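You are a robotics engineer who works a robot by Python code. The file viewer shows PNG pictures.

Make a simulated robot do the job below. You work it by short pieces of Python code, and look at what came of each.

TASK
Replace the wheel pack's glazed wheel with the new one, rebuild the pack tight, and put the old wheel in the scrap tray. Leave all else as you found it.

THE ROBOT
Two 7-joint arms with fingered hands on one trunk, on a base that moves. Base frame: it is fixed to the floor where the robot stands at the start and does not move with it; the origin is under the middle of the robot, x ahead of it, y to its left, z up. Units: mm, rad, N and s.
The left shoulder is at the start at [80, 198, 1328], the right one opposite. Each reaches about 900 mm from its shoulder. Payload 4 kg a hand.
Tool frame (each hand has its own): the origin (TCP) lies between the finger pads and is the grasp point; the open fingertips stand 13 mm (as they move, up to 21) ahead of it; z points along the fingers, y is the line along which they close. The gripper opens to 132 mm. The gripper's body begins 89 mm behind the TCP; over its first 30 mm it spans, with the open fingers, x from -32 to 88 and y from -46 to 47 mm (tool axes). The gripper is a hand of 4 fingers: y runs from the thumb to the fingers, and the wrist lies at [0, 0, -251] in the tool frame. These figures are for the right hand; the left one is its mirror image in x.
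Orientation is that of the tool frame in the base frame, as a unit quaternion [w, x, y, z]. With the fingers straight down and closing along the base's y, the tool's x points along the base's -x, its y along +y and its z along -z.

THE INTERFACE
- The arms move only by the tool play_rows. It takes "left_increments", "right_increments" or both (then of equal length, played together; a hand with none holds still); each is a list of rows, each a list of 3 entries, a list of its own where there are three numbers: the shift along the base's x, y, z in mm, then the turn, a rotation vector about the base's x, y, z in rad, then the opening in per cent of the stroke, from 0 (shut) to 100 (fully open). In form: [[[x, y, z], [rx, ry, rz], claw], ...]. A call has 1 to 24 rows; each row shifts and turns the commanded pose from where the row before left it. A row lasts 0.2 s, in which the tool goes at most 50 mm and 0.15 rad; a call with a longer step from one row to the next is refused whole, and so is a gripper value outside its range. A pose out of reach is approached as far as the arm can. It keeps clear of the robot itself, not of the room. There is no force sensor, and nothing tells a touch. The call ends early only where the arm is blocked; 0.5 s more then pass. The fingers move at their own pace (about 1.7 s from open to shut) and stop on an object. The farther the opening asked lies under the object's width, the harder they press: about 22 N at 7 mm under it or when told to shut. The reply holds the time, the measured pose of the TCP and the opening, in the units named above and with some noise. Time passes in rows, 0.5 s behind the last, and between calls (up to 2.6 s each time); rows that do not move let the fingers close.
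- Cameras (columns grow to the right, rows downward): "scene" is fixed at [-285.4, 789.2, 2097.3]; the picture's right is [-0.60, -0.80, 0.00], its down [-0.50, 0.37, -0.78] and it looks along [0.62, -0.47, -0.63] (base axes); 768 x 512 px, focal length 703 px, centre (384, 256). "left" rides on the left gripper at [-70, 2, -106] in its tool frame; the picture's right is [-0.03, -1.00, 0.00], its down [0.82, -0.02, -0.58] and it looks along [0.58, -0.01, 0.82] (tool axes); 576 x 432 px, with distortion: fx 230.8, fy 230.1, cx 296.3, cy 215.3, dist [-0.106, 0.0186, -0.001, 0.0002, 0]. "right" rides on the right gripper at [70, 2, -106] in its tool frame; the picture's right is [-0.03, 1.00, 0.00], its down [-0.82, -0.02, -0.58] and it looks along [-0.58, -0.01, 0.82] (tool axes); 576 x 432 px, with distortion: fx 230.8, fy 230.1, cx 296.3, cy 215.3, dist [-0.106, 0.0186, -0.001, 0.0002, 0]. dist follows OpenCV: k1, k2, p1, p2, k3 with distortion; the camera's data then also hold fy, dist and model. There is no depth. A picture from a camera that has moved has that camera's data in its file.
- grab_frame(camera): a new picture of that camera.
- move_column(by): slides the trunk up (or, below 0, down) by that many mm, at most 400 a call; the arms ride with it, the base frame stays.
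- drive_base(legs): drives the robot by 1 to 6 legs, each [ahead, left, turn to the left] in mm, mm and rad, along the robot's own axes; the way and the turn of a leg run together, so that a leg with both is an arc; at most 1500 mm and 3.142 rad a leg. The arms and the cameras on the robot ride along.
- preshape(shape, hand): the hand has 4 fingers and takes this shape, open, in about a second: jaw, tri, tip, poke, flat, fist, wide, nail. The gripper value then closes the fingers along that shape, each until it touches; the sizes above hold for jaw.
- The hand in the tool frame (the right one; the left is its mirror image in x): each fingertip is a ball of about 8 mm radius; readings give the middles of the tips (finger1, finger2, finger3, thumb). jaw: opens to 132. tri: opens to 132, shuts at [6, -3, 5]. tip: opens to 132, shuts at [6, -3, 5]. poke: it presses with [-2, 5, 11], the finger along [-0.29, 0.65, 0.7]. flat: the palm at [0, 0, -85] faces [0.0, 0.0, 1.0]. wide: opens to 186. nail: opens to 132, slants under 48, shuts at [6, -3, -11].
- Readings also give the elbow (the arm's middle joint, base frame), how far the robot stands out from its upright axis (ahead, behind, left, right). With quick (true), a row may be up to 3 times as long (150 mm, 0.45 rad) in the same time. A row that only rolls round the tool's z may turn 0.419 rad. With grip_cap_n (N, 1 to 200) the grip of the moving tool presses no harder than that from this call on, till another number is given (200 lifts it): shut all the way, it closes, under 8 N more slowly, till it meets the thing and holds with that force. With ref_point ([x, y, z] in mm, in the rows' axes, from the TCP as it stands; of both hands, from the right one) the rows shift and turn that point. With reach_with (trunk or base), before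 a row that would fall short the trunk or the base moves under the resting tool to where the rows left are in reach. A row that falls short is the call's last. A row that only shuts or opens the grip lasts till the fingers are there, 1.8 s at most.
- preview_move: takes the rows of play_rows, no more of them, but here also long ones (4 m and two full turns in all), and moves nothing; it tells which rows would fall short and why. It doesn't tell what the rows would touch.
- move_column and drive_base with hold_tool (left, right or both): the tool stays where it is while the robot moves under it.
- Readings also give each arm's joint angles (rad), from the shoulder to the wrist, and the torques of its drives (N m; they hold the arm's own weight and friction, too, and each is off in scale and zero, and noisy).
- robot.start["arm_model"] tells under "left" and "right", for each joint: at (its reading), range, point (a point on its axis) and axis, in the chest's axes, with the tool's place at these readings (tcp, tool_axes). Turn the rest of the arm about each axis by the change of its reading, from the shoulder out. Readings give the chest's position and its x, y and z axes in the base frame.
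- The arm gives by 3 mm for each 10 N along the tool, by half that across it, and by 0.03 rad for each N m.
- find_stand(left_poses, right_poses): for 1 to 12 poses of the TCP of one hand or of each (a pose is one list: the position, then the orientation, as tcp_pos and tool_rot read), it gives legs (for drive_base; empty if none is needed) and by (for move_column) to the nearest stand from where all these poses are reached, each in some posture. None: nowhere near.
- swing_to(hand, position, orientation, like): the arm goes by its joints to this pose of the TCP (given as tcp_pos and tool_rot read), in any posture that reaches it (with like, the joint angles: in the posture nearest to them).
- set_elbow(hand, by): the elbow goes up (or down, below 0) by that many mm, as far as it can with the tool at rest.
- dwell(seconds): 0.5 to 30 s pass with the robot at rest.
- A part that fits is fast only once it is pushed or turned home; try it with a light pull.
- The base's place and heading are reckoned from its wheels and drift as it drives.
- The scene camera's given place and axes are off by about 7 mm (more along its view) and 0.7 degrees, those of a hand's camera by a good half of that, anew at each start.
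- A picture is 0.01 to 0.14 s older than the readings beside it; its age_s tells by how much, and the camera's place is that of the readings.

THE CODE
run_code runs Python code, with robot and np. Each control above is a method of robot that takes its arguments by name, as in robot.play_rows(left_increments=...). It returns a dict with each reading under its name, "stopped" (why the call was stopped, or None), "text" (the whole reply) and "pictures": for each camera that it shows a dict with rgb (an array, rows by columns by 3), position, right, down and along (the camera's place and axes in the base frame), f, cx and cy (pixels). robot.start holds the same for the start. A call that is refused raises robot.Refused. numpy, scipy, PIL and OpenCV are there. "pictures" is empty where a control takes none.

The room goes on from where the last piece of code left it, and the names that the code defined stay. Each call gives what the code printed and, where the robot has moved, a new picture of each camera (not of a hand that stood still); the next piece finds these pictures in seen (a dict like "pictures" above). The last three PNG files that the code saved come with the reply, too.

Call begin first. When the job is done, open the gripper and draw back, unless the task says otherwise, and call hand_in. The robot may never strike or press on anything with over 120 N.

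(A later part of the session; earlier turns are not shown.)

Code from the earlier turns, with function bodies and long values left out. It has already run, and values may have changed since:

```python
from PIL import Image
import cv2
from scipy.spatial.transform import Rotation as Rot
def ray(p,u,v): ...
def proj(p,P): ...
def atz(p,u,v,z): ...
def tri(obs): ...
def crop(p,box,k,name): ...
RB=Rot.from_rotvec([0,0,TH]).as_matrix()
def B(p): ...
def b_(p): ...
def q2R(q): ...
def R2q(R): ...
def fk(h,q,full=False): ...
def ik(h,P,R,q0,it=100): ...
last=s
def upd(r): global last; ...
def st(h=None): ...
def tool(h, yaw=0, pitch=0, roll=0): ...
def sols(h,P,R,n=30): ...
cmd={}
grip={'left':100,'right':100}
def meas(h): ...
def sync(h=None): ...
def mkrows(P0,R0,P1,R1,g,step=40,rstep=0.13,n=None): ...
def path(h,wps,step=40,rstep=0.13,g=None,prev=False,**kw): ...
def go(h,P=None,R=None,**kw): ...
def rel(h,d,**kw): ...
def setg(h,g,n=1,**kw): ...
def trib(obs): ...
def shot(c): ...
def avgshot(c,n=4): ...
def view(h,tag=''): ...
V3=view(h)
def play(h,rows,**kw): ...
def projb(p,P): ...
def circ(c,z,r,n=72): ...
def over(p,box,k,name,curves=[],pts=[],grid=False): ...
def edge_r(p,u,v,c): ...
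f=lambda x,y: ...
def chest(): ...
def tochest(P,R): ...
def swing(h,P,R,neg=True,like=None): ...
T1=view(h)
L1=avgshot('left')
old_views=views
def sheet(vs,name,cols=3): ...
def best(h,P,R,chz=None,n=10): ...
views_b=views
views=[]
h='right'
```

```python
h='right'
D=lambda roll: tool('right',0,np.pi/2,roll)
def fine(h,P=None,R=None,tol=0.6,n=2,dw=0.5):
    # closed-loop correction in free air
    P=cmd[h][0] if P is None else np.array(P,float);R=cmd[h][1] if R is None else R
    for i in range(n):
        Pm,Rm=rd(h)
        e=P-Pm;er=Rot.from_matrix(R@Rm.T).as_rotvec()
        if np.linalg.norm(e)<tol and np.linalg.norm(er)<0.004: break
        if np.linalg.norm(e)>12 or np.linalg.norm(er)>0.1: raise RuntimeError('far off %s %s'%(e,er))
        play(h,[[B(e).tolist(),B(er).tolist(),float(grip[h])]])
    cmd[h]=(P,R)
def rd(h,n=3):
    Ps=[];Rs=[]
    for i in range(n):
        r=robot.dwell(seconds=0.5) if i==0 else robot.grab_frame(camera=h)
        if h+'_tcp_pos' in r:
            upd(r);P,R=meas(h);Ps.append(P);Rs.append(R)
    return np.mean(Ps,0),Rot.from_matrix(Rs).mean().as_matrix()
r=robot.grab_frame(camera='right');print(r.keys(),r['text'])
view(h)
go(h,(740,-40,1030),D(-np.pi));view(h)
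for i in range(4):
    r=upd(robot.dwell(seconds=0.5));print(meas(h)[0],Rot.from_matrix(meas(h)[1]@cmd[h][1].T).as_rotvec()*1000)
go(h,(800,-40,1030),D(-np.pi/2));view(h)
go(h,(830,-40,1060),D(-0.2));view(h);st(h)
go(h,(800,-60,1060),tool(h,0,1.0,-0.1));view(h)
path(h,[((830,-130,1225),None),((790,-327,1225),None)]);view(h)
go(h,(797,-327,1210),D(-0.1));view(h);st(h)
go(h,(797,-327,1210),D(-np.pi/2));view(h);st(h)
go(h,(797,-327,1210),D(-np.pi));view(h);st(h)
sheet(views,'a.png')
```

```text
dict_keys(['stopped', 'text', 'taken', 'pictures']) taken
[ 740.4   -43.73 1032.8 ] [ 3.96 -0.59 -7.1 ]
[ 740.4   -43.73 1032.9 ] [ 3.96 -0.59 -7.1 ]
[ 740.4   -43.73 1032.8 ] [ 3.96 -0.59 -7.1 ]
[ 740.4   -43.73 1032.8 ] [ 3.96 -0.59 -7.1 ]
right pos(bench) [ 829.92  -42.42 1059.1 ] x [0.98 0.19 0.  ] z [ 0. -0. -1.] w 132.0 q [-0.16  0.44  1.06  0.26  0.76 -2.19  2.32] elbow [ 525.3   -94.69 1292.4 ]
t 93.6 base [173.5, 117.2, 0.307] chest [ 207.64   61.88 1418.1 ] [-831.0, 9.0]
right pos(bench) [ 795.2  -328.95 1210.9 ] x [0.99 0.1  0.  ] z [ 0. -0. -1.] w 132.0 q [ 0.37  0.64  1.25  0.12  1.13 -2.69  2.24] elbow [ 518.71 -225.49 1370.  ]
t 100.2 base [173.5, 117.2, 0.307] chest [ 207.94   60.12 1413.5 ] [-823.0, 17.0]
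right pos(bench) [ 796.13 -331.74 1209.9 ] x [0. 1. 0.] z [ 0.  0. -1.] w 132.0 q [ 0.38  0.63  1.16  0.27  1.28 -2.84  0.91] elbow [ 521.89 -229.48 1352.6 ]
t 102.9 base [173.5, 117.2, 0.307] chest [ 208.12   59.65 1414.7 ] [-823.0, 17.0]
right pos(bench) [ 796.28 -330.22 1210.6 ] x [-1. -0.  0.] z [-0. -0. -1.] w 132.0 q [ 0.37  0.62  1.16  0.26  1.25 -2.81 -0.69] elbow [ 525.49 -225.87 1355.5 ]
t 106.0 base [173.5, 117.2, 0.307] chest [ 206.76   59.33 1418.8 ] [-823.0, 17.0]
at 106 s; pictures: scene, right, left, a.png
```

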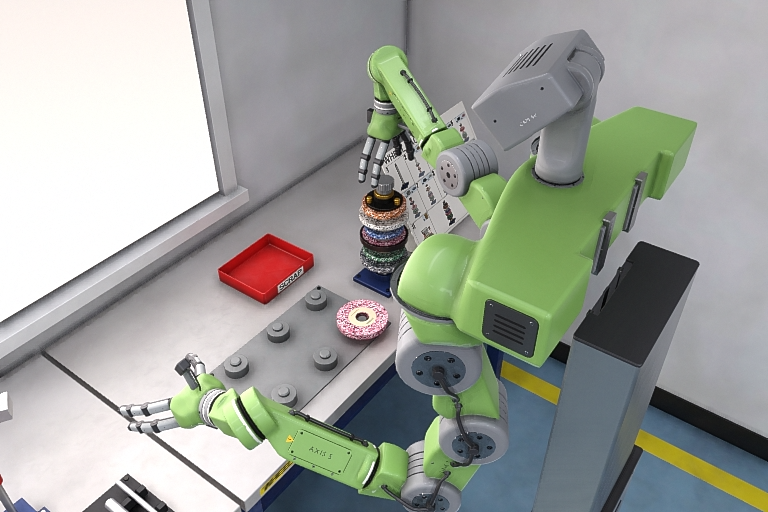

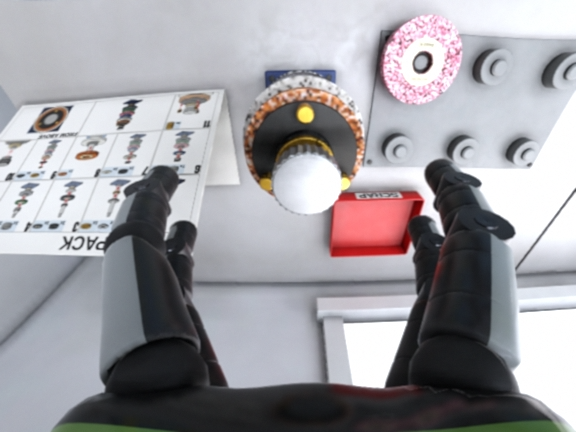

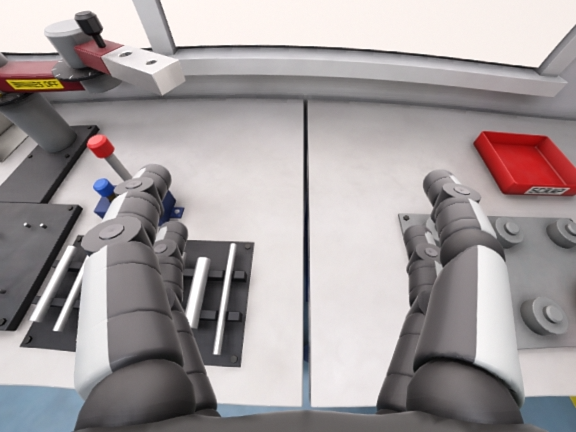

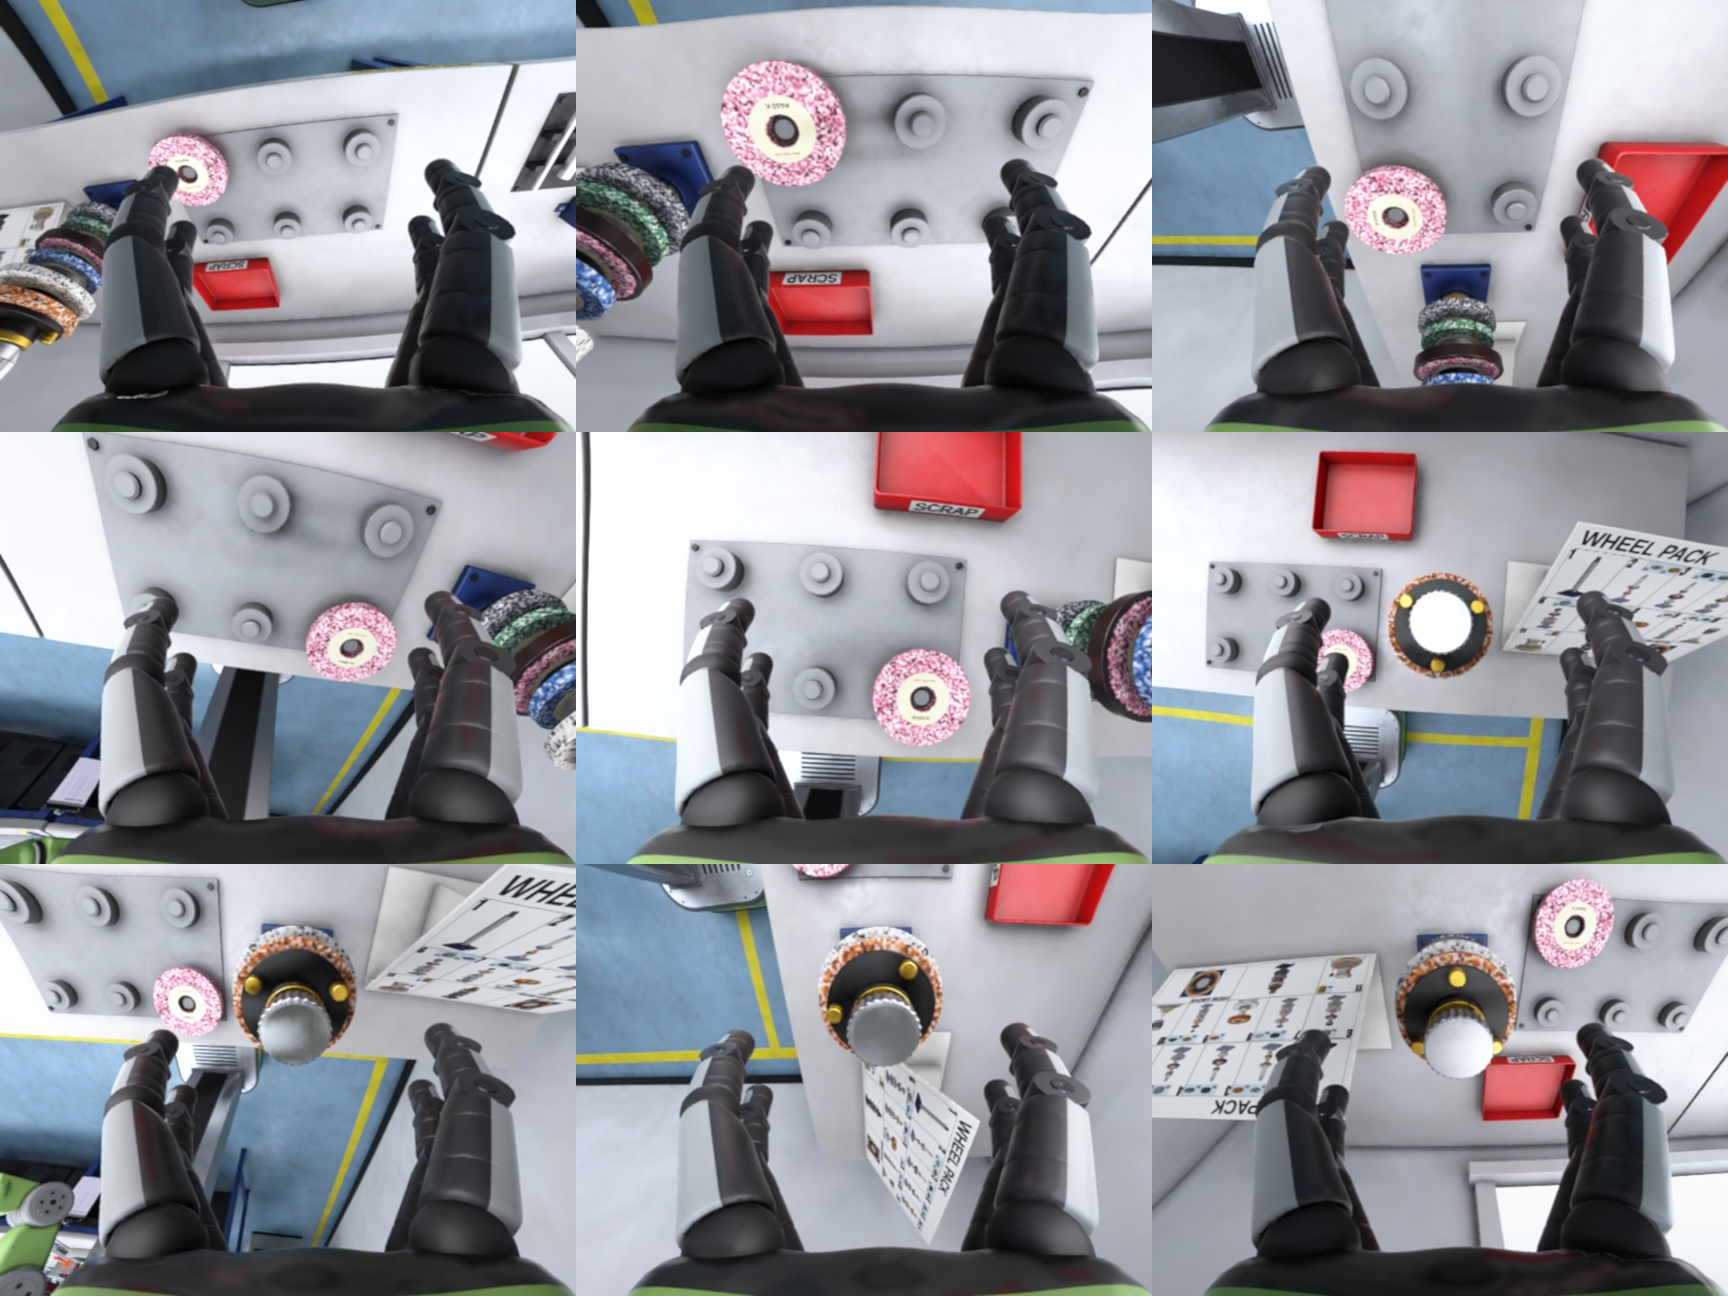

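```python
from scipy.optimize import least_squares
from scipy import ndimage as ndi
def fingermask():
    m=np.zeros((432,576),np.uint8)
    cv2.fillPoly(m,[np.array([(120,180),(150,158),(182,165),(185,215),(203,225),(200,300),(232,380),(385,380),(410,300),(404,215),(420,205),(420,160),(450,152),(488,175),(522,220),(528,380),(576,420),(576,432),(40,432),(95,380),(98,235)])],1)
    return m>0
FM=fingermask()
def blob(p,uv,kind,rad):
    u,v=uv;R=int(rad*2.2+5)
    if u<R or v<R or u>575-R or v>431-R: return None
    x0,y0=int(u)-R,int(v)-R
    im=p['rgb'][y0:y0+2*R+1,x0:x0+2*R+1].astype(float)
    if kind=='dark':
        g=im.mean(2);sc=np.median(g)-g;thr=0.5*ndi.gaussian_filter(sc,0.7)[R//3:-R//3,R//3:-R//3].max()
    elif kind=='label':
        sc=ndi.gaussian_filter(im[...,1]-im[...,2],0.7);thr=6
    m=ndi.binary_fill_holes(sc>thr);lab,n=ndi.label(m)
    best=None
    for i in range(1,n+1):
        mm=lab==i;ys,xs=np.nonzero(mm)
        if xs.min()==0 or ys.min()==0 or xs.max()==2*R or ys.max()==2*R: continue
        if FM[ys+y0,xs+x0].any(): continue
        a=len(xs)/(np.pi*rad**2)
        if not 0.35<a<2.2: continue
        w=np.ones(len(xs)) if kind=='label' else sc[mm]-thr*0.8
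        c=np.array([(xs*w).sum()/w.sum()+x0+.5,(ys*w).sum()/w.sum()+y0+.5])
        d=np.linalg.norm(c-uv)
        if best is None or d<best[0]: best=(d,c)
    return None if best is None else best[1]
V=views
g=lambda i,x,y:(V[i],x-576*(i%3),y-432*(i//3))
feat0={'BR':trib([g(1,788,242),g(2,1529,227),g(3,431,510),g(4,959,566),g(6,210,886)]),
'BL':trib([g(3,93,443),g(4,695,547),g(5,1212,566)]),
'FL':trib([g(0,391,122),g(1,1083,92),g(5,1210,663)]),
'lab':trib([g(1,783,127),g(2,1393,214),g(3,351,646),g(4,922,697),g(6,188,1002),g(8,1574,925)])}
print(feat0)
print(trib([g(5,1437,665),g(7,834,1014),g(8,1457,978)]),trib([g(5,1406,602),g(6,253,986),g(7,908,969)]),trib([g(5,1477,607),g(6,339,993),g(8,1417,1048)]))
print(trib([g(5,1441,622),g(6,295,1036),g(7,884,1038),g(8,1457,1049)]))
```

```text
{'BR': (array([ 911.52, -186.14,  867.25]), array([3.06, 2.49, 2.32, 2.26, 0.25])), 'BL': (array([915.27, 191.65, 867.47]), array([0.62, 0.69, 0.73])), 'FL': (array([696.44, 197.87, 865.35]), array([0.78, 3.34, 3.59])), 'lab': (array([ 726.26, -134.81,  899.79]), array([2.15, 1.33, 3.43, 2.43, 3.64, 6.1 ]))}
(array([ 761.78, -324.85, 1127.6 ]), array([3.2 , 2.43, 3.42])) (array([ 820.83, -293.18, 1129.04]), array([1.92, 2.33, 4.19])) (array([ 819.03, -360.71, 1132.5 ]), array([1.53, 1.69, 3.07]))
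(array([ 800.36, -326.93, 1174.94]), array([2.14, 2.46, 3.55, 4.19]))
at 106 s; pictures: none, as the robot has not moved
```

```python
def camRT(p):
    # nominal camera pose in bench frame: columns right, down, along
    R=RB.T@np.c_[p['right'],p['down'],p['along']]
    U,_,Vt=np.linalg.svd(R);return b_(p['position']),U@Vt
HE={'right':np.zeros(6),'left':np.zeros(6)}
def camc(p,he=None,dp=None):
    he=HE[p['hand']] if he is None else he
    t,R=camRT(p)
    t2=t+R@he[:3];R2=R@Rot.from_rotvec(he[3:]).as_matrix()
    if dp is not None: t2=t2+dp[:3];R2=Rot.from_rotvec(dp[3:]).as_matrix()@R2
    return t2,R2
def pj(p,P,he=None,dp=None):
    t,R=camc(p,he,dp);c=(np.atleast_2d(P)-t)@R
    x=c[:,0]/c[:,2];y=c[:,1]/c[:,2];k1,k2,p1,p2,k3=p['dist'];r2=x*x+y*y;f=1+k1*r2+k2*r2*r2
    xd=x*f+2*p1*x*y+p2*(r2+2*x*x);yd=y*f+p1*(r2+2*y*y)+2*p2*x*y
    return np.c_[p['f']*xd+p['cx'],p['fy']*yd+p['cy']]
def rayc(p,uv,he=None,dp=None):
    t,R=camc(p,he,dp);uv=np.atleast_2d(uv).astype(float)
    K=np.array([[p['f'],0,p['cx']],[0,p['fy'],p['cy']],[0,0,1.]])
    xy=cv2.undistortPointsIter(uv[:,None,:],K,np.array(p['dist'],float),None,None,(3,50,1e-9))[:,0]
    d=np.c_[xy,np.ones(len(xy))]@R.T
    return t,d/np.linalg.norm(d,axis=1)[:,None]
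def az(p,uv,z,he=None,dp=None):
    t,d=rayc(p,uv,he,dp);return t+d*((z-t[2])/d[:,2])[:,None]
def samp(img,uv): return ndi.map_coordinates(img,[uv[...,1]-.5,uv[...,0]-.5],order=1,mode='nearest')
def edges(p,c,z,r,chan,sign,w=4,n=60,a0=0,a1=2*np.pi,minG=2,mask=True,sm=0.6):
    # sign: +1 channel rises outward, -1 falls, 0 either
    a=np.linspace(a0,a1,n,endpoint=False)
    P=np.c_[c[0]+r*np.cos(a),c[1]+r*np.sin(a),np.full(n,z)]
    uv=pj(p,P);uo=pj(p,P+0.5*np.c_[np.cos(a),np.sin(a),0*a]);tg=pj(p,P+0.5*np.c_[-np.sin(a),np.cos(a),0*a])-uv
    nr=np.c_[tg[:,1],-tg[:,0]];nr/=np.linalg.norm(nr,axis=1)[:,None];nr*=np.sign((nr*(uo-uv)).sum(1))[:,None]
    img=ndi.gaussian_filter(chan(p['rgb'].astype(float)),sm)
    ss=np.arange(-w-.5,w+.51,0.1);pr=samp(img,uv[:,None,:]+ss[None,:,None]*nr[:,None,:])
    gr=pr[:,10:]-pr[:,:-10];gr=np.abs(gr) if sign==0 else gr*sign
    gr=ndi.gaussian_filter1d(gr,4,axis=1);k=gr.argmax(1);gm=gr.max(1)
    e=uv+nr*ss[5:-5][k][:,None]
    ok=(k>0)&(k<gr.shape[1]-1)&(gm>minG)&(e[:,0]>2)&(e[:,0]<574)&(e[:,1]>2)&(e[:,1]<430)
    if mask: ok&=~FM[np.clip(e[:,1].astype(int),0,431),np.clip(e[:,0].astype(int),0,575)]
    return e[ok]
GB=lambda im:im[...,1]-im[...,2]
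GR=lambda im:im.mean(2)
def fitc(p,e,z,c,r,fixr=False):
    X=az(p,e,z)[:,:2]
    f=lambda x:np.linalg.norm(X-x[:2],axis=1)-(r if fixr else x[2])
    o=least_squares(f,[c[0],c[1],r],loss='soft_l1',f_scale=0.4)
    return o.x,np.median(np.abs(o.fun)),len(X)
allv=[(v,0) for v in views]+[(v,1) for v in views_b]+[(v,2) for v in old_views]
obs=[];eobs=[]
for i,(v,sd) in enumerate(allv):
    t,R=camc(v);line='%d/%d '%(i,sd)
    for k in ['BR','BL','FL']:
        P=feat0[k][0];dist=np.linalg.norm(P-t)
        if (P-t)@R[:,2]<0.55*dist: continue
        uv=pj(v,P)[0];c=blob(v,uv,'dark',max(2,4.5*231/dist))
        if c is not None: obs.append((i,k,c));line+=' %s %s'%(k,c-uv)
    P=feat0['lab'][0];dist=np.linalg.norm(P-t)
    if (P-t)@R[:,2]>0.55*dist:
        c=P[:2];r=32
        try:
            for w in (8,4,2.5):
                e=edges(v,c,900,r,GB,-1,w=w,minG=2,sm=1.0);x,m,n=fitc(v,e,900,c,r);c=x[:2];r=x[2]
            if n>40 and m<0.8: eobs.append((i,e));line+=' lab %s %.2f %d'%(x,m,n)
        except Exception as ex: pass
    print(line)
```

```text
0/0  BR [ 1.26 -0.59] BL [ 1.25 -0.62] FL [0.01 0.87] lab [ 730.12 -136.18   34.92] 0.18 42
1/0  BR [ 2.03 -0.08] lab [ 729.   -134.94   35.56] 0.11 60
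2/0  BR [1.24 0.06] lab [ 727.23 -140.14   35.58] 0.14 60
3/0  lab [ 722.97 -140.74   35.28] 0.15 60
4/0  BR [1.19 1.56] BL [1.41 1.43] lab [ 724.43 -138.87   35.03] 0.13 60
5/0  BR [0.54 0.43] BL [0.17 0.42] FL [ 1.37 -0.23]
6/0  FL [1.78 0.31] lab [ 724.81 -134.7    35.47] 0.21 60
7/0 
8/0  BR [ 2.67 -1.49] BL [ 2.54 -1.  ] lab [ 725.58 -126.81   35.04] 0.15 60
9/1  BR [1.14 1.05] lab [ 724.74 -137.93   34.77] 0.20 60
10/1  BR [1.79 0.71] BL [1.47 0.81] lab [ 726.3  -140.02   35.04] 0.19 60
11/1  BR [1.06 2.62] BL [0.3 3. ] lab [ 722.9  -139.29   35.1 ] 0.12 60
12/1  BR [1.39 0.71] BL [-1.11 -0.07] lab [ 728.4  -139.5    35.41] 0.12 49
13/1  lab [ 726.95 -143.74   35.34] 0.13 60
14/1  BR [ 1.11 -0.01] lab [ 728.63 -139.7    35.07] 0.14 60
15/1  BR [ 2.44 -0.51] lab [ 730.27 -133.52   35.14] 0.13 60
16/2  BR [-0.1   2.71]
17/2 
18/2  BR [0.4  1.79]
19/2  FL [1.17 0.01]
20/2  BL [-0.16  0.61] FL [1.04 0.45]
21/2  BR [0.41 0.97] BL [0.48 0.57] FL [ 1.36 -0.34]
22/2  FL [0.97 0.08] lab [ 724.6  -133.41   35.82] 0.36 60
23/2  BR [0.94 1.31] BL [0.86 0.91] lab [ 726.23 -136.4    35.74] 0.38 60
24/2  BR [1.06 0.72] BL [0.64 0.69] lab [ 727.56 -137.37   35.  ] 0.62 57
25/2  BR [1.17 1.32] BL [0.74 1.01] lab [ 726.09 -137.43   34.97] 0.42 54
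26/2  BR [1.16 1.29] BL [0.73 0.92] lab [ 726.05 -136.99   34.94] 0.36 48
27/2  BR [1.17 1.34] BL [0.74 1.01] lab [ 725.96 -138.41   34.83] 0.17 41
at 106 s; pictures: none, as the robot has not moved
```

```python
nut0=np.array([800.4,-326.9,1174.9])
for i in [5,6,7,8]:
    v=views[i];uv=pj(v,nut0)[0];box=(int(uv[0])-75,int(uv[1])-100,int(uv[0])+75,int(uv[1])+60)
    print(i,box)
ims=[Image.fromarray(views[i]['rgb']).crop((220,70,380,250)).resize((800,900),Image.BICUBIC) for i in [5,6,7,8]]
im=Image.new('RGB',(1600,900));im.paste(ims[0],(0,0));im.paste(ims[1],(800,0));im.save('a.png')
im=Image.new('RGB',(1600,900));im.paste(ims[2],(0,0));im.paste(ims[3],(800,0));im.save('b.png')
```

```text
5 (211, 88, 361, 248)
6 (216, 69, 366, 229)
7 (227, 74, 377, 234)
8 (224, 87, 374, 247)
at 106 s; pictures: a.png, b.png
```

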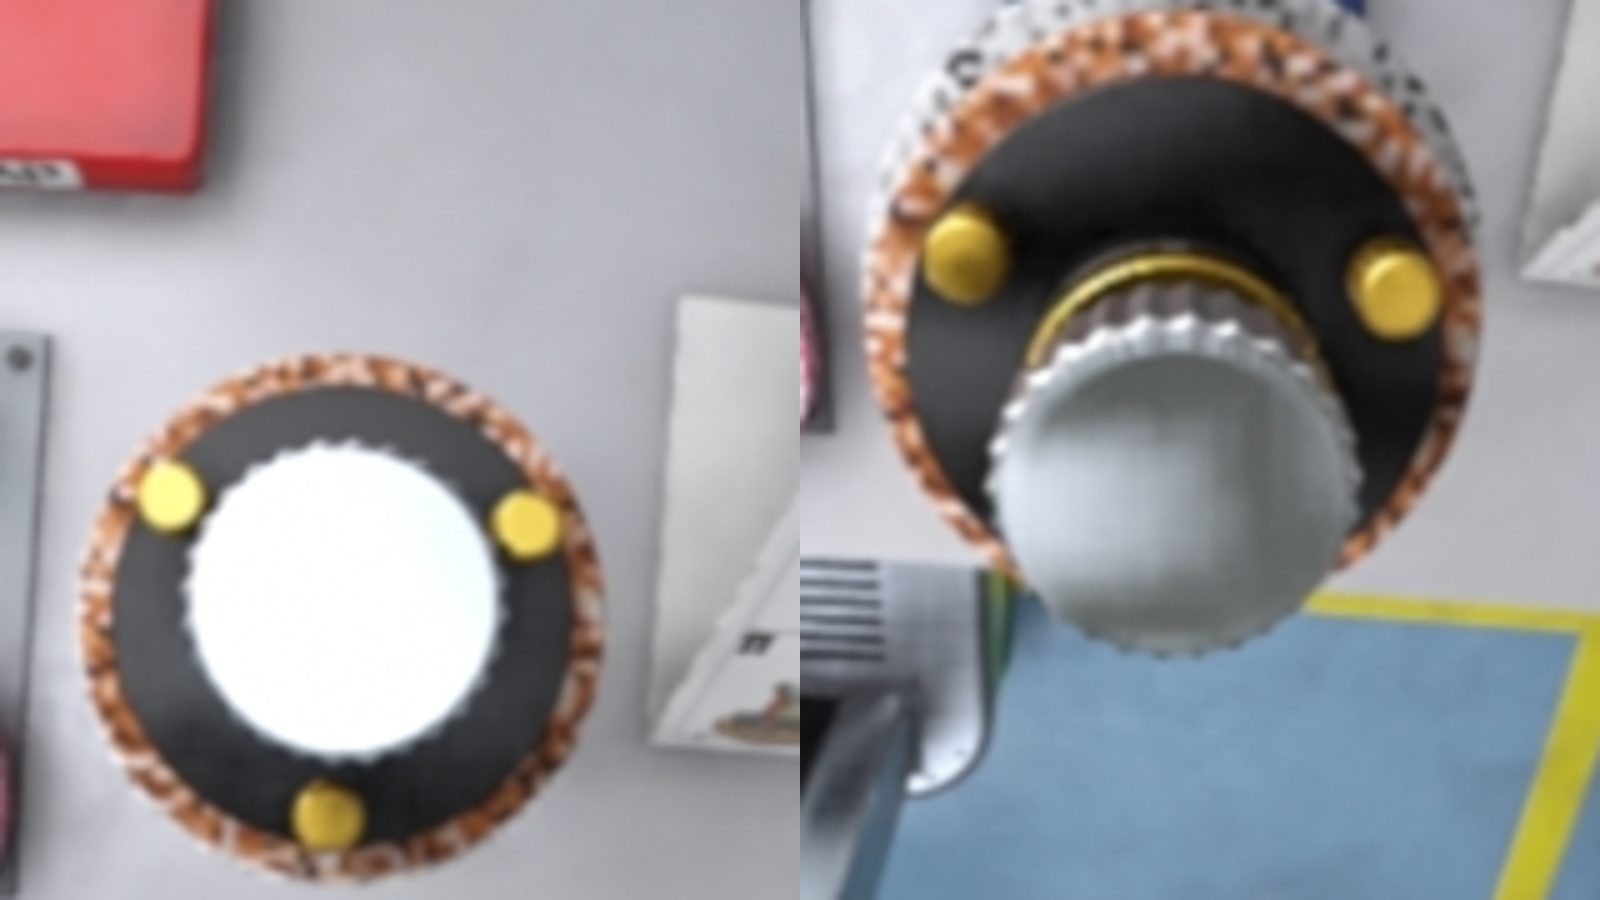

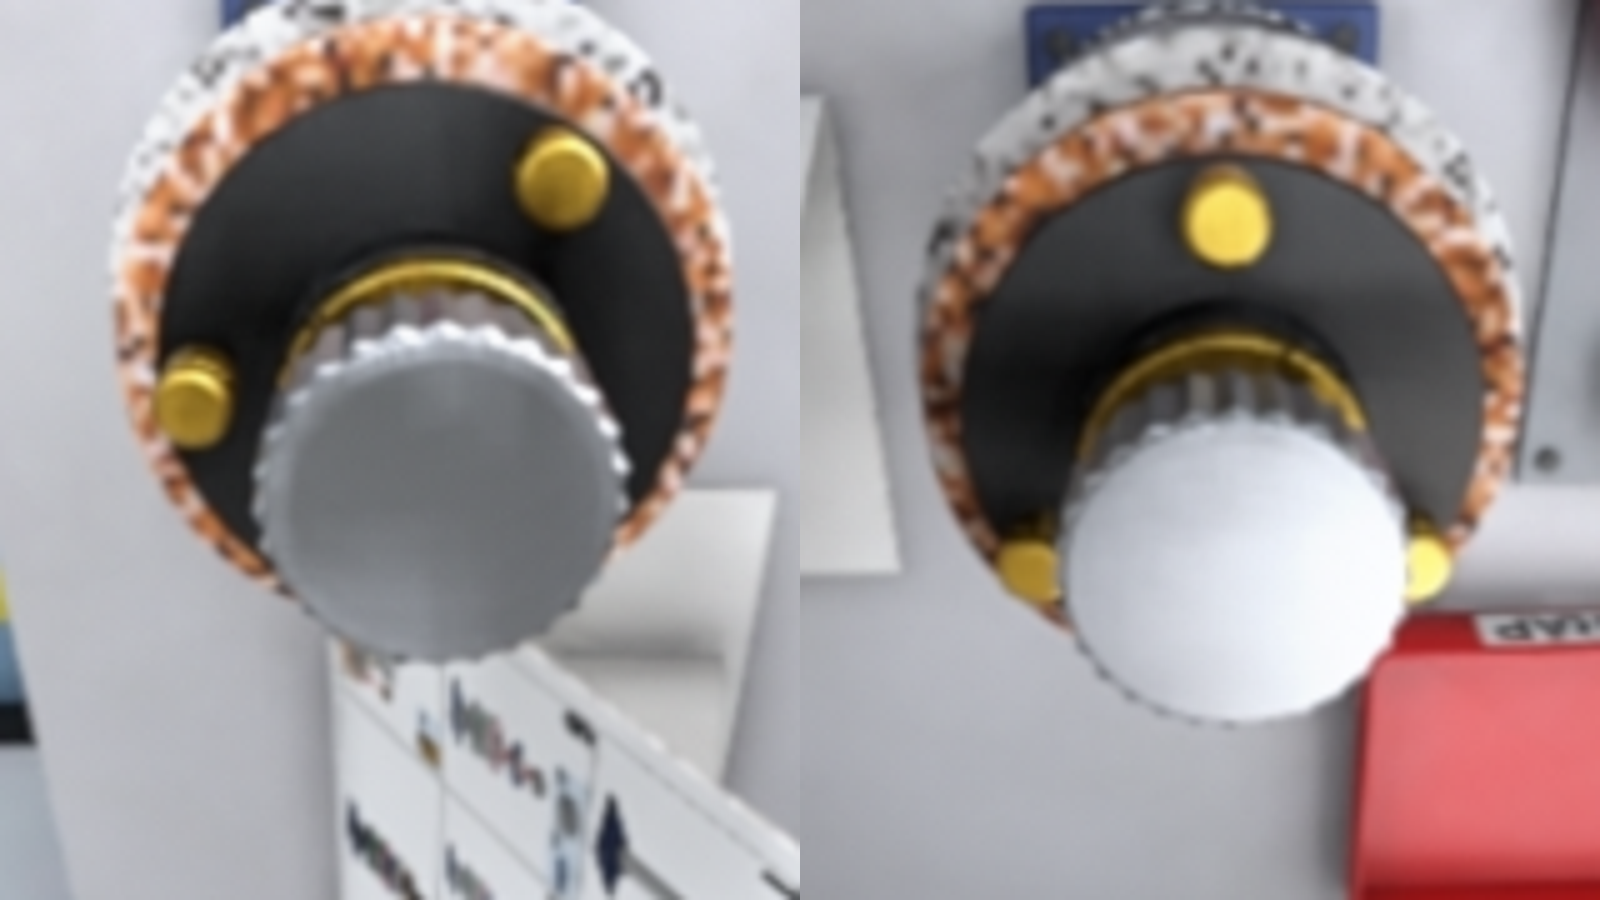

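```python
w=lambda x,y:np.array([220+x/5,70+y/5])
obs2=obs+[(5,'WL',w(170,496)),(5,'WR',w(526,522)),(5,'WF',w(328,819)),(6,'WL',w(166,261)),(6,'WR',w(598,295)),(7,'WL',w(563,183)),(7,'WF',w(191,409)),(8,'WF',w(427,225))]
iT1=[i for i,(v,sd) in enumerate(allv) if v is T1][0];iV3=[i for i,(v,sd) in enumerate(allv) if v is V3][0]
w=lambda x,y:np.array([170+x/4.5,100+y/4.5])
obs2+=[(iT1,'WL',w(426,372)),(iT1,'WR',w(734,370)),(iT1,'WF',w(582,636))]
w=lambda x,y:np.array([130+x/3.5,y/3.5])
obs2+=[(iV3,'WF',w(586,529)),(iV3,'WL',w(440,412)),(iV3,'WR',w(745,408))]
names=['BR','BL','FL','WF','WL','WR']
X0=np.array([feat0['BR'][0],feat0['BL'][0],feat0['FL'][0],[761.8,-324.9,1129],[820.8,-293.2,1129],[819,-360.7,1129]])
nv=len(allv)
def unpack(x):
    return x[:6]*[1,1,1,.001,.001,.001],x[6:24].reshape(6,3),x[24:28],x[28:34].reshape(2,3),x[34:].reshape(nv,6)*[1,1,1,.001,.001,.001]
def tostand(P,sd,off):
    if sd==0: return P
    o=off[sd-1];return (P-[800,-150,0])@Rot.from_rotvec([0,0,o[2]/1000]).as_matrix().T+[800+o[0],-150+o[1],0]
def res(x):
    he,X,lab,off,dp=unpack(x);r=[]
    for i,k,uv in obs2:
        v,sd=allv[i];r+=list((pj(v,tostand(X[names.index(k)],sd,off),he,dp[i])[0]-uv)/0.3)
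    for i,e in eobs:
        v,sd=allv[i];c=tostand(lab[:3],sd,off);Q=az(v,e[::3],c[2],he,dp[i]);r+=list((np.linalg.norm(Q-c,axis=1)-lab[3])/0.5)
    r+=list(x[:6]/[4,4,4,7,7,7]);r+=list((x[34:].reshape(nv,6)/[.4,.4,.4,1.5,1.5,1.5]).ravel());r+=list(x[28:34]/20)
    return np.array(r)
x0=np.r_[np.zeros(6),X0.ravel(),726,-137,900,35,np.zeros(6),np.zeros(6*nv)]
import time;t0=time.time()
o=least_squares(res,x0,loss='soft_l1',max_nfev=12,diff_step=None)
he,X,lab,off,dp=unpack(o.x);print(time.time()-t0,o.cost)
print('he',o.x[:6]);print(X);print(lab,off);print(o.x[34:].reshape(nv,6));print((o.fun[:2*len(obs2)]*.3).reshape(-1,2).T)
C=np.linalg.inv(o.jac.T@o.jac);print('sd',np.sqrt(np.diag(C))[:28])
```

```text
12.59031057357788 168.7420152340589
he [-3.34 -2.37  1.98 -3.46  0.53 -0.97]
[[ 910.04 -185.12  865.91]
 [ 912.85  191.3   866.54]
 [ 696.71  194.13  865.24]
 [ 761.36 -325.08 1131.25]
 [ 820.26 -291.63 1131.62]
 [ 819.89 -359.04 1131.48]]
[ 726.89 -134.59  904.94   34.45] [[-0.27 -0.54  2.2 ]
 [-0.73  0.78 -1.68]]
[[-0.11  0.26 -0.04  0.66  0.1   0.21]
 [-0.01  0.25 -0.11  0.91  0.39 -0.46]
 [ 0.21 -0.04 -0.23  0.46 -0.69  0.34]
 [-0.06  0.04  0.11 -0.06  0.53 -0.18]
 [-0.12 -0.2   0.76 -0.86  0.83  0.72]
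 [-0.04 -0.01 -0.06 -0.64  0.69  0.6 ]
 [ 0.05  0.31 -0.07 -0.27 -0.74 -1.22]
 [-0.34 -0.4   0.04 -0.81  0.73 -0.51]
 [ 0.64 -0.21  0.17 -0.81 -1.08  0.32]
 [ 0.05  0.02  0.07  0.19 -0.19 -0.05]
 [-0.19  0.2  -0.13  1.38  1.73  0.41]
 [ 0.95 -0.64  0.16 -1.59 -0.94  0.41]
 [-0.02 -0.14 -0.51 -4.18  3.17 -0.55]
 [ 0.1   0.9  -0.05  2.19 -0.3   0.07]
 [-0.04  0.22  0.23  0.04  0.37 -0.21]
 [-0.44 -0.27  0.21 -2.12  0.78 -1.18]
 [ 0.09  0.05  0.3   1.4  -1.78 -0.1 ]
 [-0.    0.   -0.   -0.   -0.   -0.  ]
 [ 0.11  0.58 -0.42 -0.32  0.38  0.44]
 [-0.03  0.01  0.    0.12  0.18  0.3 ]
 [ 0.05 -0.   -0.01 -0.08 -0.17 -0.51]
 [-0.39 -0.39  0.2   0.06  0.66  0.5 ]
 [ 0.01  0.17 -0.51 -0.48 -0.85 -0.38]
 [-0.06  0.17 -0.26  0.98  0.06 -0.29]
 [-0.27 -0.19  0.08 -0.35  1.17 -0.49]
 [ 0.12 -0.15  0.05 -0.61 -0.82  0.36]
 [ 0.07 -0.25  0.09 -0.96 -0.62  0.49]
 [ 0.16  0.1  -0.07  0.26 -0.83  0.04]]
[[-0.18 -0.01 -0.09 -0.22 -0.16  0.06 -0.17  0.09  0.    0.02 -0.04 -0.11  0.02 -0.01 -0.02  0.02 -0.14 -0.01 -0.13  0.74  0.01 -0.08 -0.07  0.2  -0.02  0.05
  -0.03  0.05 -0.11 -0.04 -0.02  0.1  -0.05 -0.27 -0.09 -0.34 -0.05 -0.44 -0.16 -0.05  0.22 -0.09  0.09 -0.05 -0.43  0.24 -0.02 -0.11 -0.05  0.04 -0.01  0.17
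  -0.03  0.1  -0.52]
 [ 0.08  0.02 -0.09 -0.18 -0.02  0.06  0.06  0.03  0.04  0.11 -0.18  0.23 -0.12  0.05 -0.06  0.23  0.25 -0.08  0.04  0.11  0.   -0.02 -0.32 -0.06  0.03  0.08
  -0.14 -0.16 -0.01  0.09 -0.03 -0.41 -0.13 -0.13 -0.3   0.03 -0.05  0.01 -0.05 -0.03  0.02 -0.02  0.15 -0.21 -0.07  0.07  0.24 -0.08  0.19  0.09 -0.16  0.41
   0.02  0.04  0.04]]
sd [0.27 0.37 0.64 0.91 0.8  1.19 0.45 0.37 0.77 0.69 0.84 1.14 0.61 0.87 1.18 0.38 0.29 0.58 0.31 0.31 0.61 0.38 0.36 0.63 0.3  0.3  0.66 0.06]
at 106 s; pictures: none, as the robot has not moved
```

```python
HE['right']=he.copy()
SP=np.array([800.5,-325.3])
L1['hand']='left'
projb=lambda p,P:pj(p,P)
def er(p,uv,c):
    o,d=rayc(p,uv);d=d[0]
    k=((c[0]-o[0])*d[0]+(c[1]-o[1])*d[1])/(d[0]**2+d[1]**2);X=o+k*d
    return np.array([np.hypot(X[0]-c[0],X[1]-c[1]),X[2]])
w=lambda x,y:np.array([160+x/6,260+y/6])
cL=SP+[-0.7,0.5]
for n,a,b in [('nut top',(1240,322),(1250,537)),('nut knurl bot',(1172,322),(1178,537)),('neck',(1150,353),(1150,510)),('washer top',(1118,333),(1120,533)),('washer bot',(1088,330),(1088,533)),('flange top',(1025,237),(1042,640)),('orange top',(992,200),(1005,683)),('orange bot',(925,200),(932,683)),('white top',(868,168),(868,722)),('white bot',(817,168),(812,722)),('grey',(760,315),(760,553)),('blue top',(717,216),(697,660)),('blue bot',(668,216),(647,660)),('black',(620,312),(610,550)),('pink top',(608,168),(568,712)),('pink bot',(545,168),(505,712)),('green top',(445,190),(392,670))]:
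    print(n,er(L1,w(*a),cL),er(L1,w(*b),cL))
w=lambda x,y:np.array([130+x/3.5,y/3.5])
for n,l,r_ in [('nut',(444,225),(729,218)),('nutb',(453,322),(722,318)),('washer',(468,410),(711,405)),('flange',(372,530),(813,520)),('orange',(337,570),(850,560)),('white',(334,700),(857,690)),('pink',(388,860),(808,860))]:
    print(n,er(V3,w(*l),cL),er(V3,w(*r_),cL))
```

```text
nut top [  19.38 1175.79] [  31.02 1173.24]
nut knurl bot [  19.51 1158.1 ] [  30.68 1155.52]
neck [  12.05 1152.05] [  24.54 1149.29]
washer top [  16.91 1144.07] [  29.59 1141.45]
washer bot [  17.65 1136.42] [  29.51 1133.68]
flange top [  40.35 1120.68] [  52.52 1120.81]
orange top [  49.48 1112.17] [  61.35 1111.57]
orange bot [  49.28 1094.96] [  61.29 1094.94]
white top [  57.04 1080.23] [  69.18 1080.28]
white bot [  56.8  1067.19] [  69.28 1067.81]
grey [  20.45 1053.64] [  34.22 1055.23]
blue top [  44.34 1042.04] [  57.16 1041.58]
blue bot [  44.03 1029.59] [  57.43 1030.22]
black [  20.3  1018.53] [  34.4  1019.81]
pink top [  55.5  1013.86] [  68.47 1013.46]
pink bot [ 55.   997.74] [ 68.97 999.44]
green top [ 48.63 972.33] [ 61.65 972.62]
nut [  24.24 1172.49] [  25.19 1172.42]
nutb [  24.5  1156.46] [  25.17 1156.  ]
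washer [  23.49 1140.04] [  24.25 1139.94]
flange [  45.84 1119.84] [  46.66 1120.06]
orange [  54.39 1113.91] [  55.24 1113.91]
white [  61.84 1084.75] [  62.47 1084.95]
pink [  60.03 1029.1 ] [  61.07 1026.93]
at 106 s; pictures: none, as the robot has not moved
```

```python
def rd(h,dw=0.5):
    upd(robot.dwell(seconds=dw));return meas(h)
def fine(h,P=None,R=None,tol=0.5,n=3,verbose=False):
    P=cmd[h][0] if P is None else np.array(P,float);R=cmd[h][1] if R is None else R
    for i in range(n):
        Pm,Rm=meas(h)
        e=P-Pm;er_=Rot.from_matrix(R@Rm.T).as_rotvec()
        if verbose: print('err',e,er_*1000)
        if np.linalg.norm(e)<tol and np.linalg.norm(er_)<0.004: break
        if np.linalg.norm(e)>12 or np.linalg.norm(er_)>0.1: raise RuntimeError('far off %s %s'%(e,er_))
        play(h,[[B(e).tolist(),B(er_).tolist(),float(grip[h])],[[0,0,0],[0,0,0],float(grip[h])]])
    cmd[h]=(P,R)
    if verbose: print('final err',P-meas(h)[0],Rot.from_matrix(R@meas(h)[1].T).as_rotvec()*1000)
LW=((735,-195,1105),tool('left',-1.1,0.05))
r=path('left',[((760,150,1150),tool('left',-0.6,0.3)),((730,-60,1130),tool('left',-1.0,0.15)),LW],prev=True)
r=path('right',[(None,D(-1.5)),(None,D(0.4)),((SP[0],SP[1],1169),None),(None,D(-1.5)),(None,D(-3)),(None,D(-4.9))],prev=True)
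```

```text
every row is in reach
left fingertips at the last pose, as now bent (base frame): [[819.0, 72.0, 1123.0], [818.0, 73.0, 1087.0], [711.0, -30.0, 1086.0], [712.0, -31.0, 1122.0]]
every row is in reach
right fingertips at the last pose, as now bent (base frame): [[802.0, -133.0, 1165.0], [786.0, -101.0, 1164.0], [917.0, -33.0, 1164.0], [934.0, -65.0, 1164.0]]
at 106 s; pictures: scene
```

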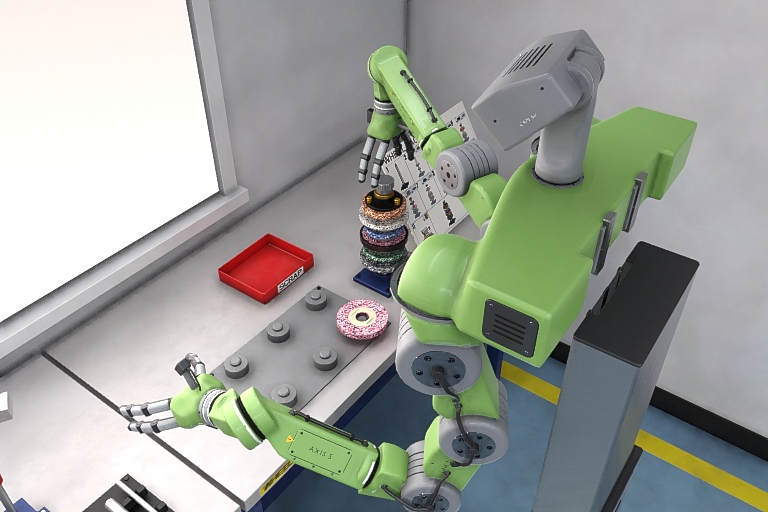

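```python
path('left',[((760,150,1150),tool('left',-0.6,0.3)),((730,-60,1130),tool('left',-1.0,0.15)),LW])
N0=view('left')
path('right',[(None,D(-1.5)),((SP[0],SP[1],1205),D(0.4))],g=60,rstep=0.14)
fine('right',verbose=True)
st()
N1=view('left');N1r=view('right')
def model(c=SP):
    return [circ(c,z,r) for z,r in [(1173.5,24.5),(1155,25),(1141,23.5),(1118,46),(1111,55),(1095,55),(1080,62.5),(1067.5,62.5),(1042,50),(1029,50),(1014,61),(998,61)]]
over(N1,(180,0,420,300),4,'a.png',curves=model())
over(N1r,(190,70,410,290),4,'b.png',curves=model()[:5],pts=[np.r_[SP,1173.5]])
```

```text
err [0.3 3.7 0.3] [ 3.08 -3.24  6.11]
err [-0.14 -0.87  0.3 ] [-1.2   2.56 -1.99]
err [-0.59  0.42  1.5 ] [-3.08  3.24 -1.99]
final err [ 1.2  -1.27 -1.1 ] [ 1.2  -2.56 -1.99]
left pos(bench) [ 735.86 -197.1  1102.3 ] x [-0.02  0.04 -1.  ] z [ 0.46 -0.89 -0.05] w 132.0 q [-0.61  0.06  0.28  1.42  1.3  -0.63  0.63] elbow [ 366.59  201.41 1096.6 ]
right pos(bench) [ 799.3  -324.03 1206.1 ] x [ 0.92 -0.39 -0.  ] z [-0. -0. -1.] w 79.1 q [ 0.36  0.67  1.24  0.09  1.11 -2.66  2.73] elbow [ 522.88 -221.74 1365.3 ]
t 118.7 base [173.5, 117.2, 0.307] chest [ 207.9    58.25 1407.8 ] [-822.0, 18.0]
at 119 s; pictures: scene, right, left, a.png, b.png
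```

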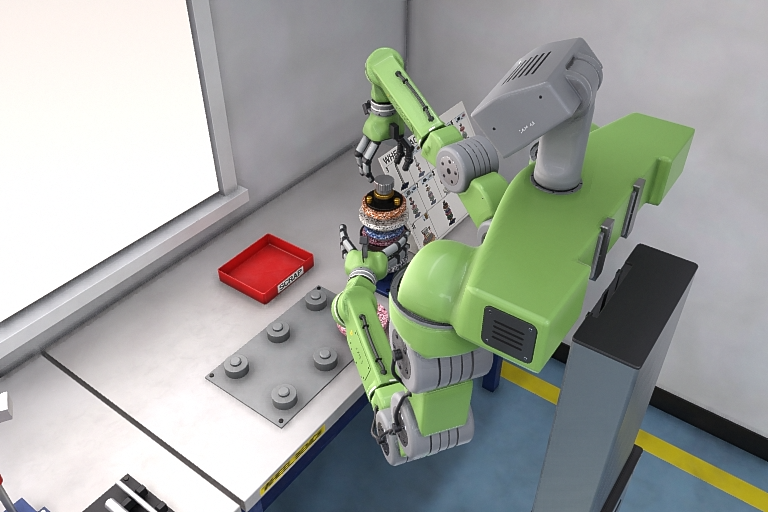

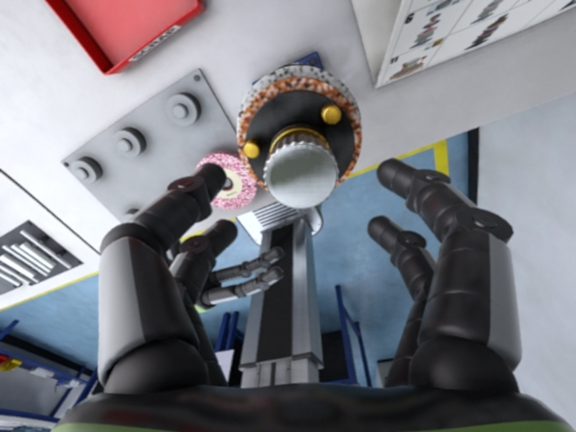

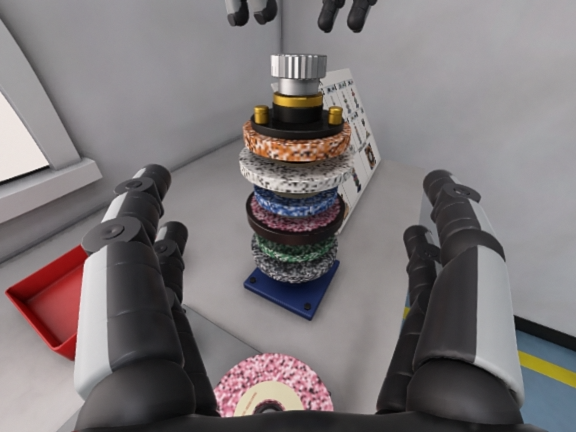

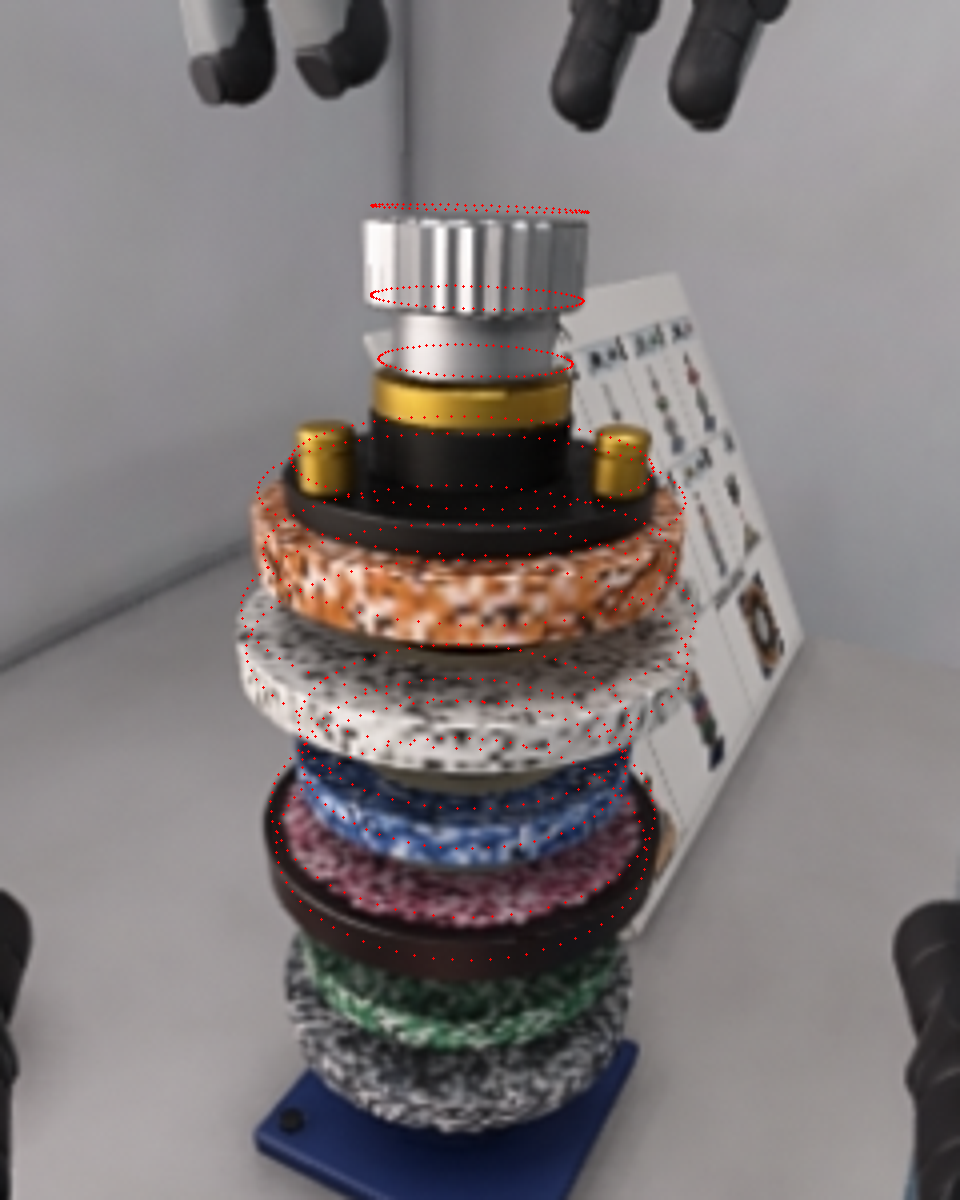

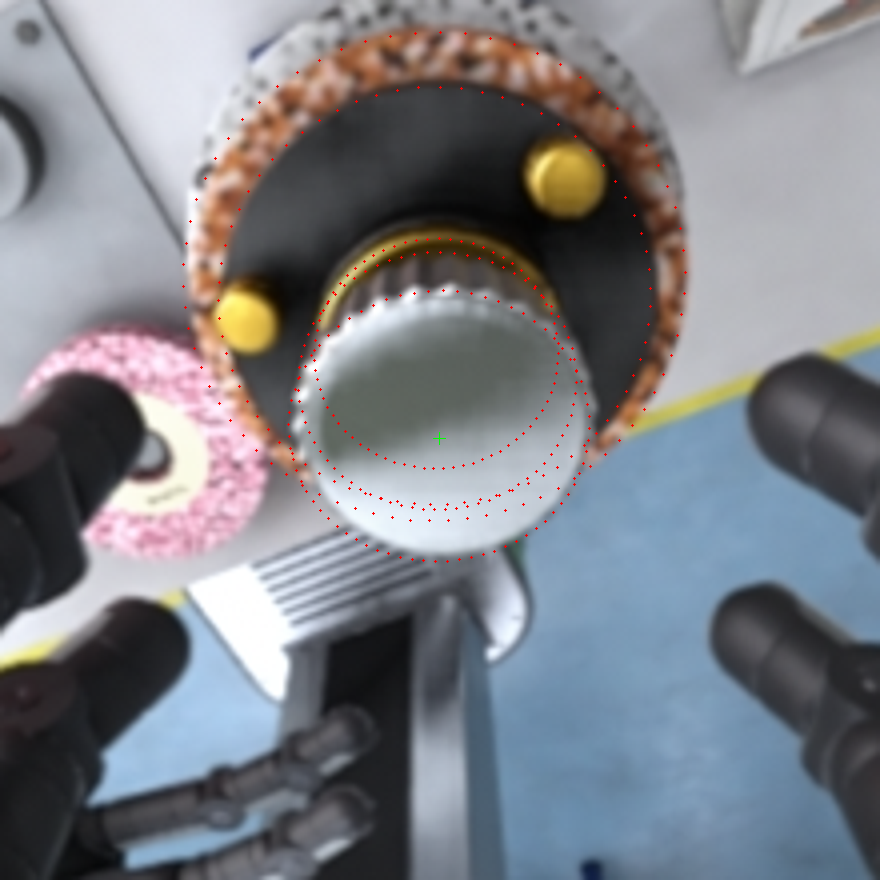

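```python
h='right'
go(h,(SP[0],SP[1],1168),step=15)
print(meas(h)[0])
setg(h,0);setg(h,0,n=2)
st(h);print(last['right_fingertips'],last['right_joint torques'])
G0=view('left');G0r=view('right')
crop(G0,(220,0,380,160),6,'a.png')
```

```text
[ 797.68 -325.94 1168.3 ]
right pos(bench) [ 797.93 -324.76 1169.  ] x [ 0.92 -0.39 -0.  ] z [-0. -0. -1.] w 34.1 q [ 0.36  0.55  1.21  0.2   1.04 -2.57  2.66] elbow [ 515.94 -220.16 1339.9 ]
t 122.5 base [173.5, 117.2, 0.307] chest [ 208.84   58.6  1414.4 ] [-826.0, 14.0]
[[17.9, 24.9, 5.5], [-17.6, 18.9, 4.9], [-17.7, -20.0, 4.3], [18.7, -25.5, 5.3]] [0.79, 18.77, 13.2, 7.38, -0.08, 0.1, 0.03]
at 123 s; pictures: scene, right, a.png
```

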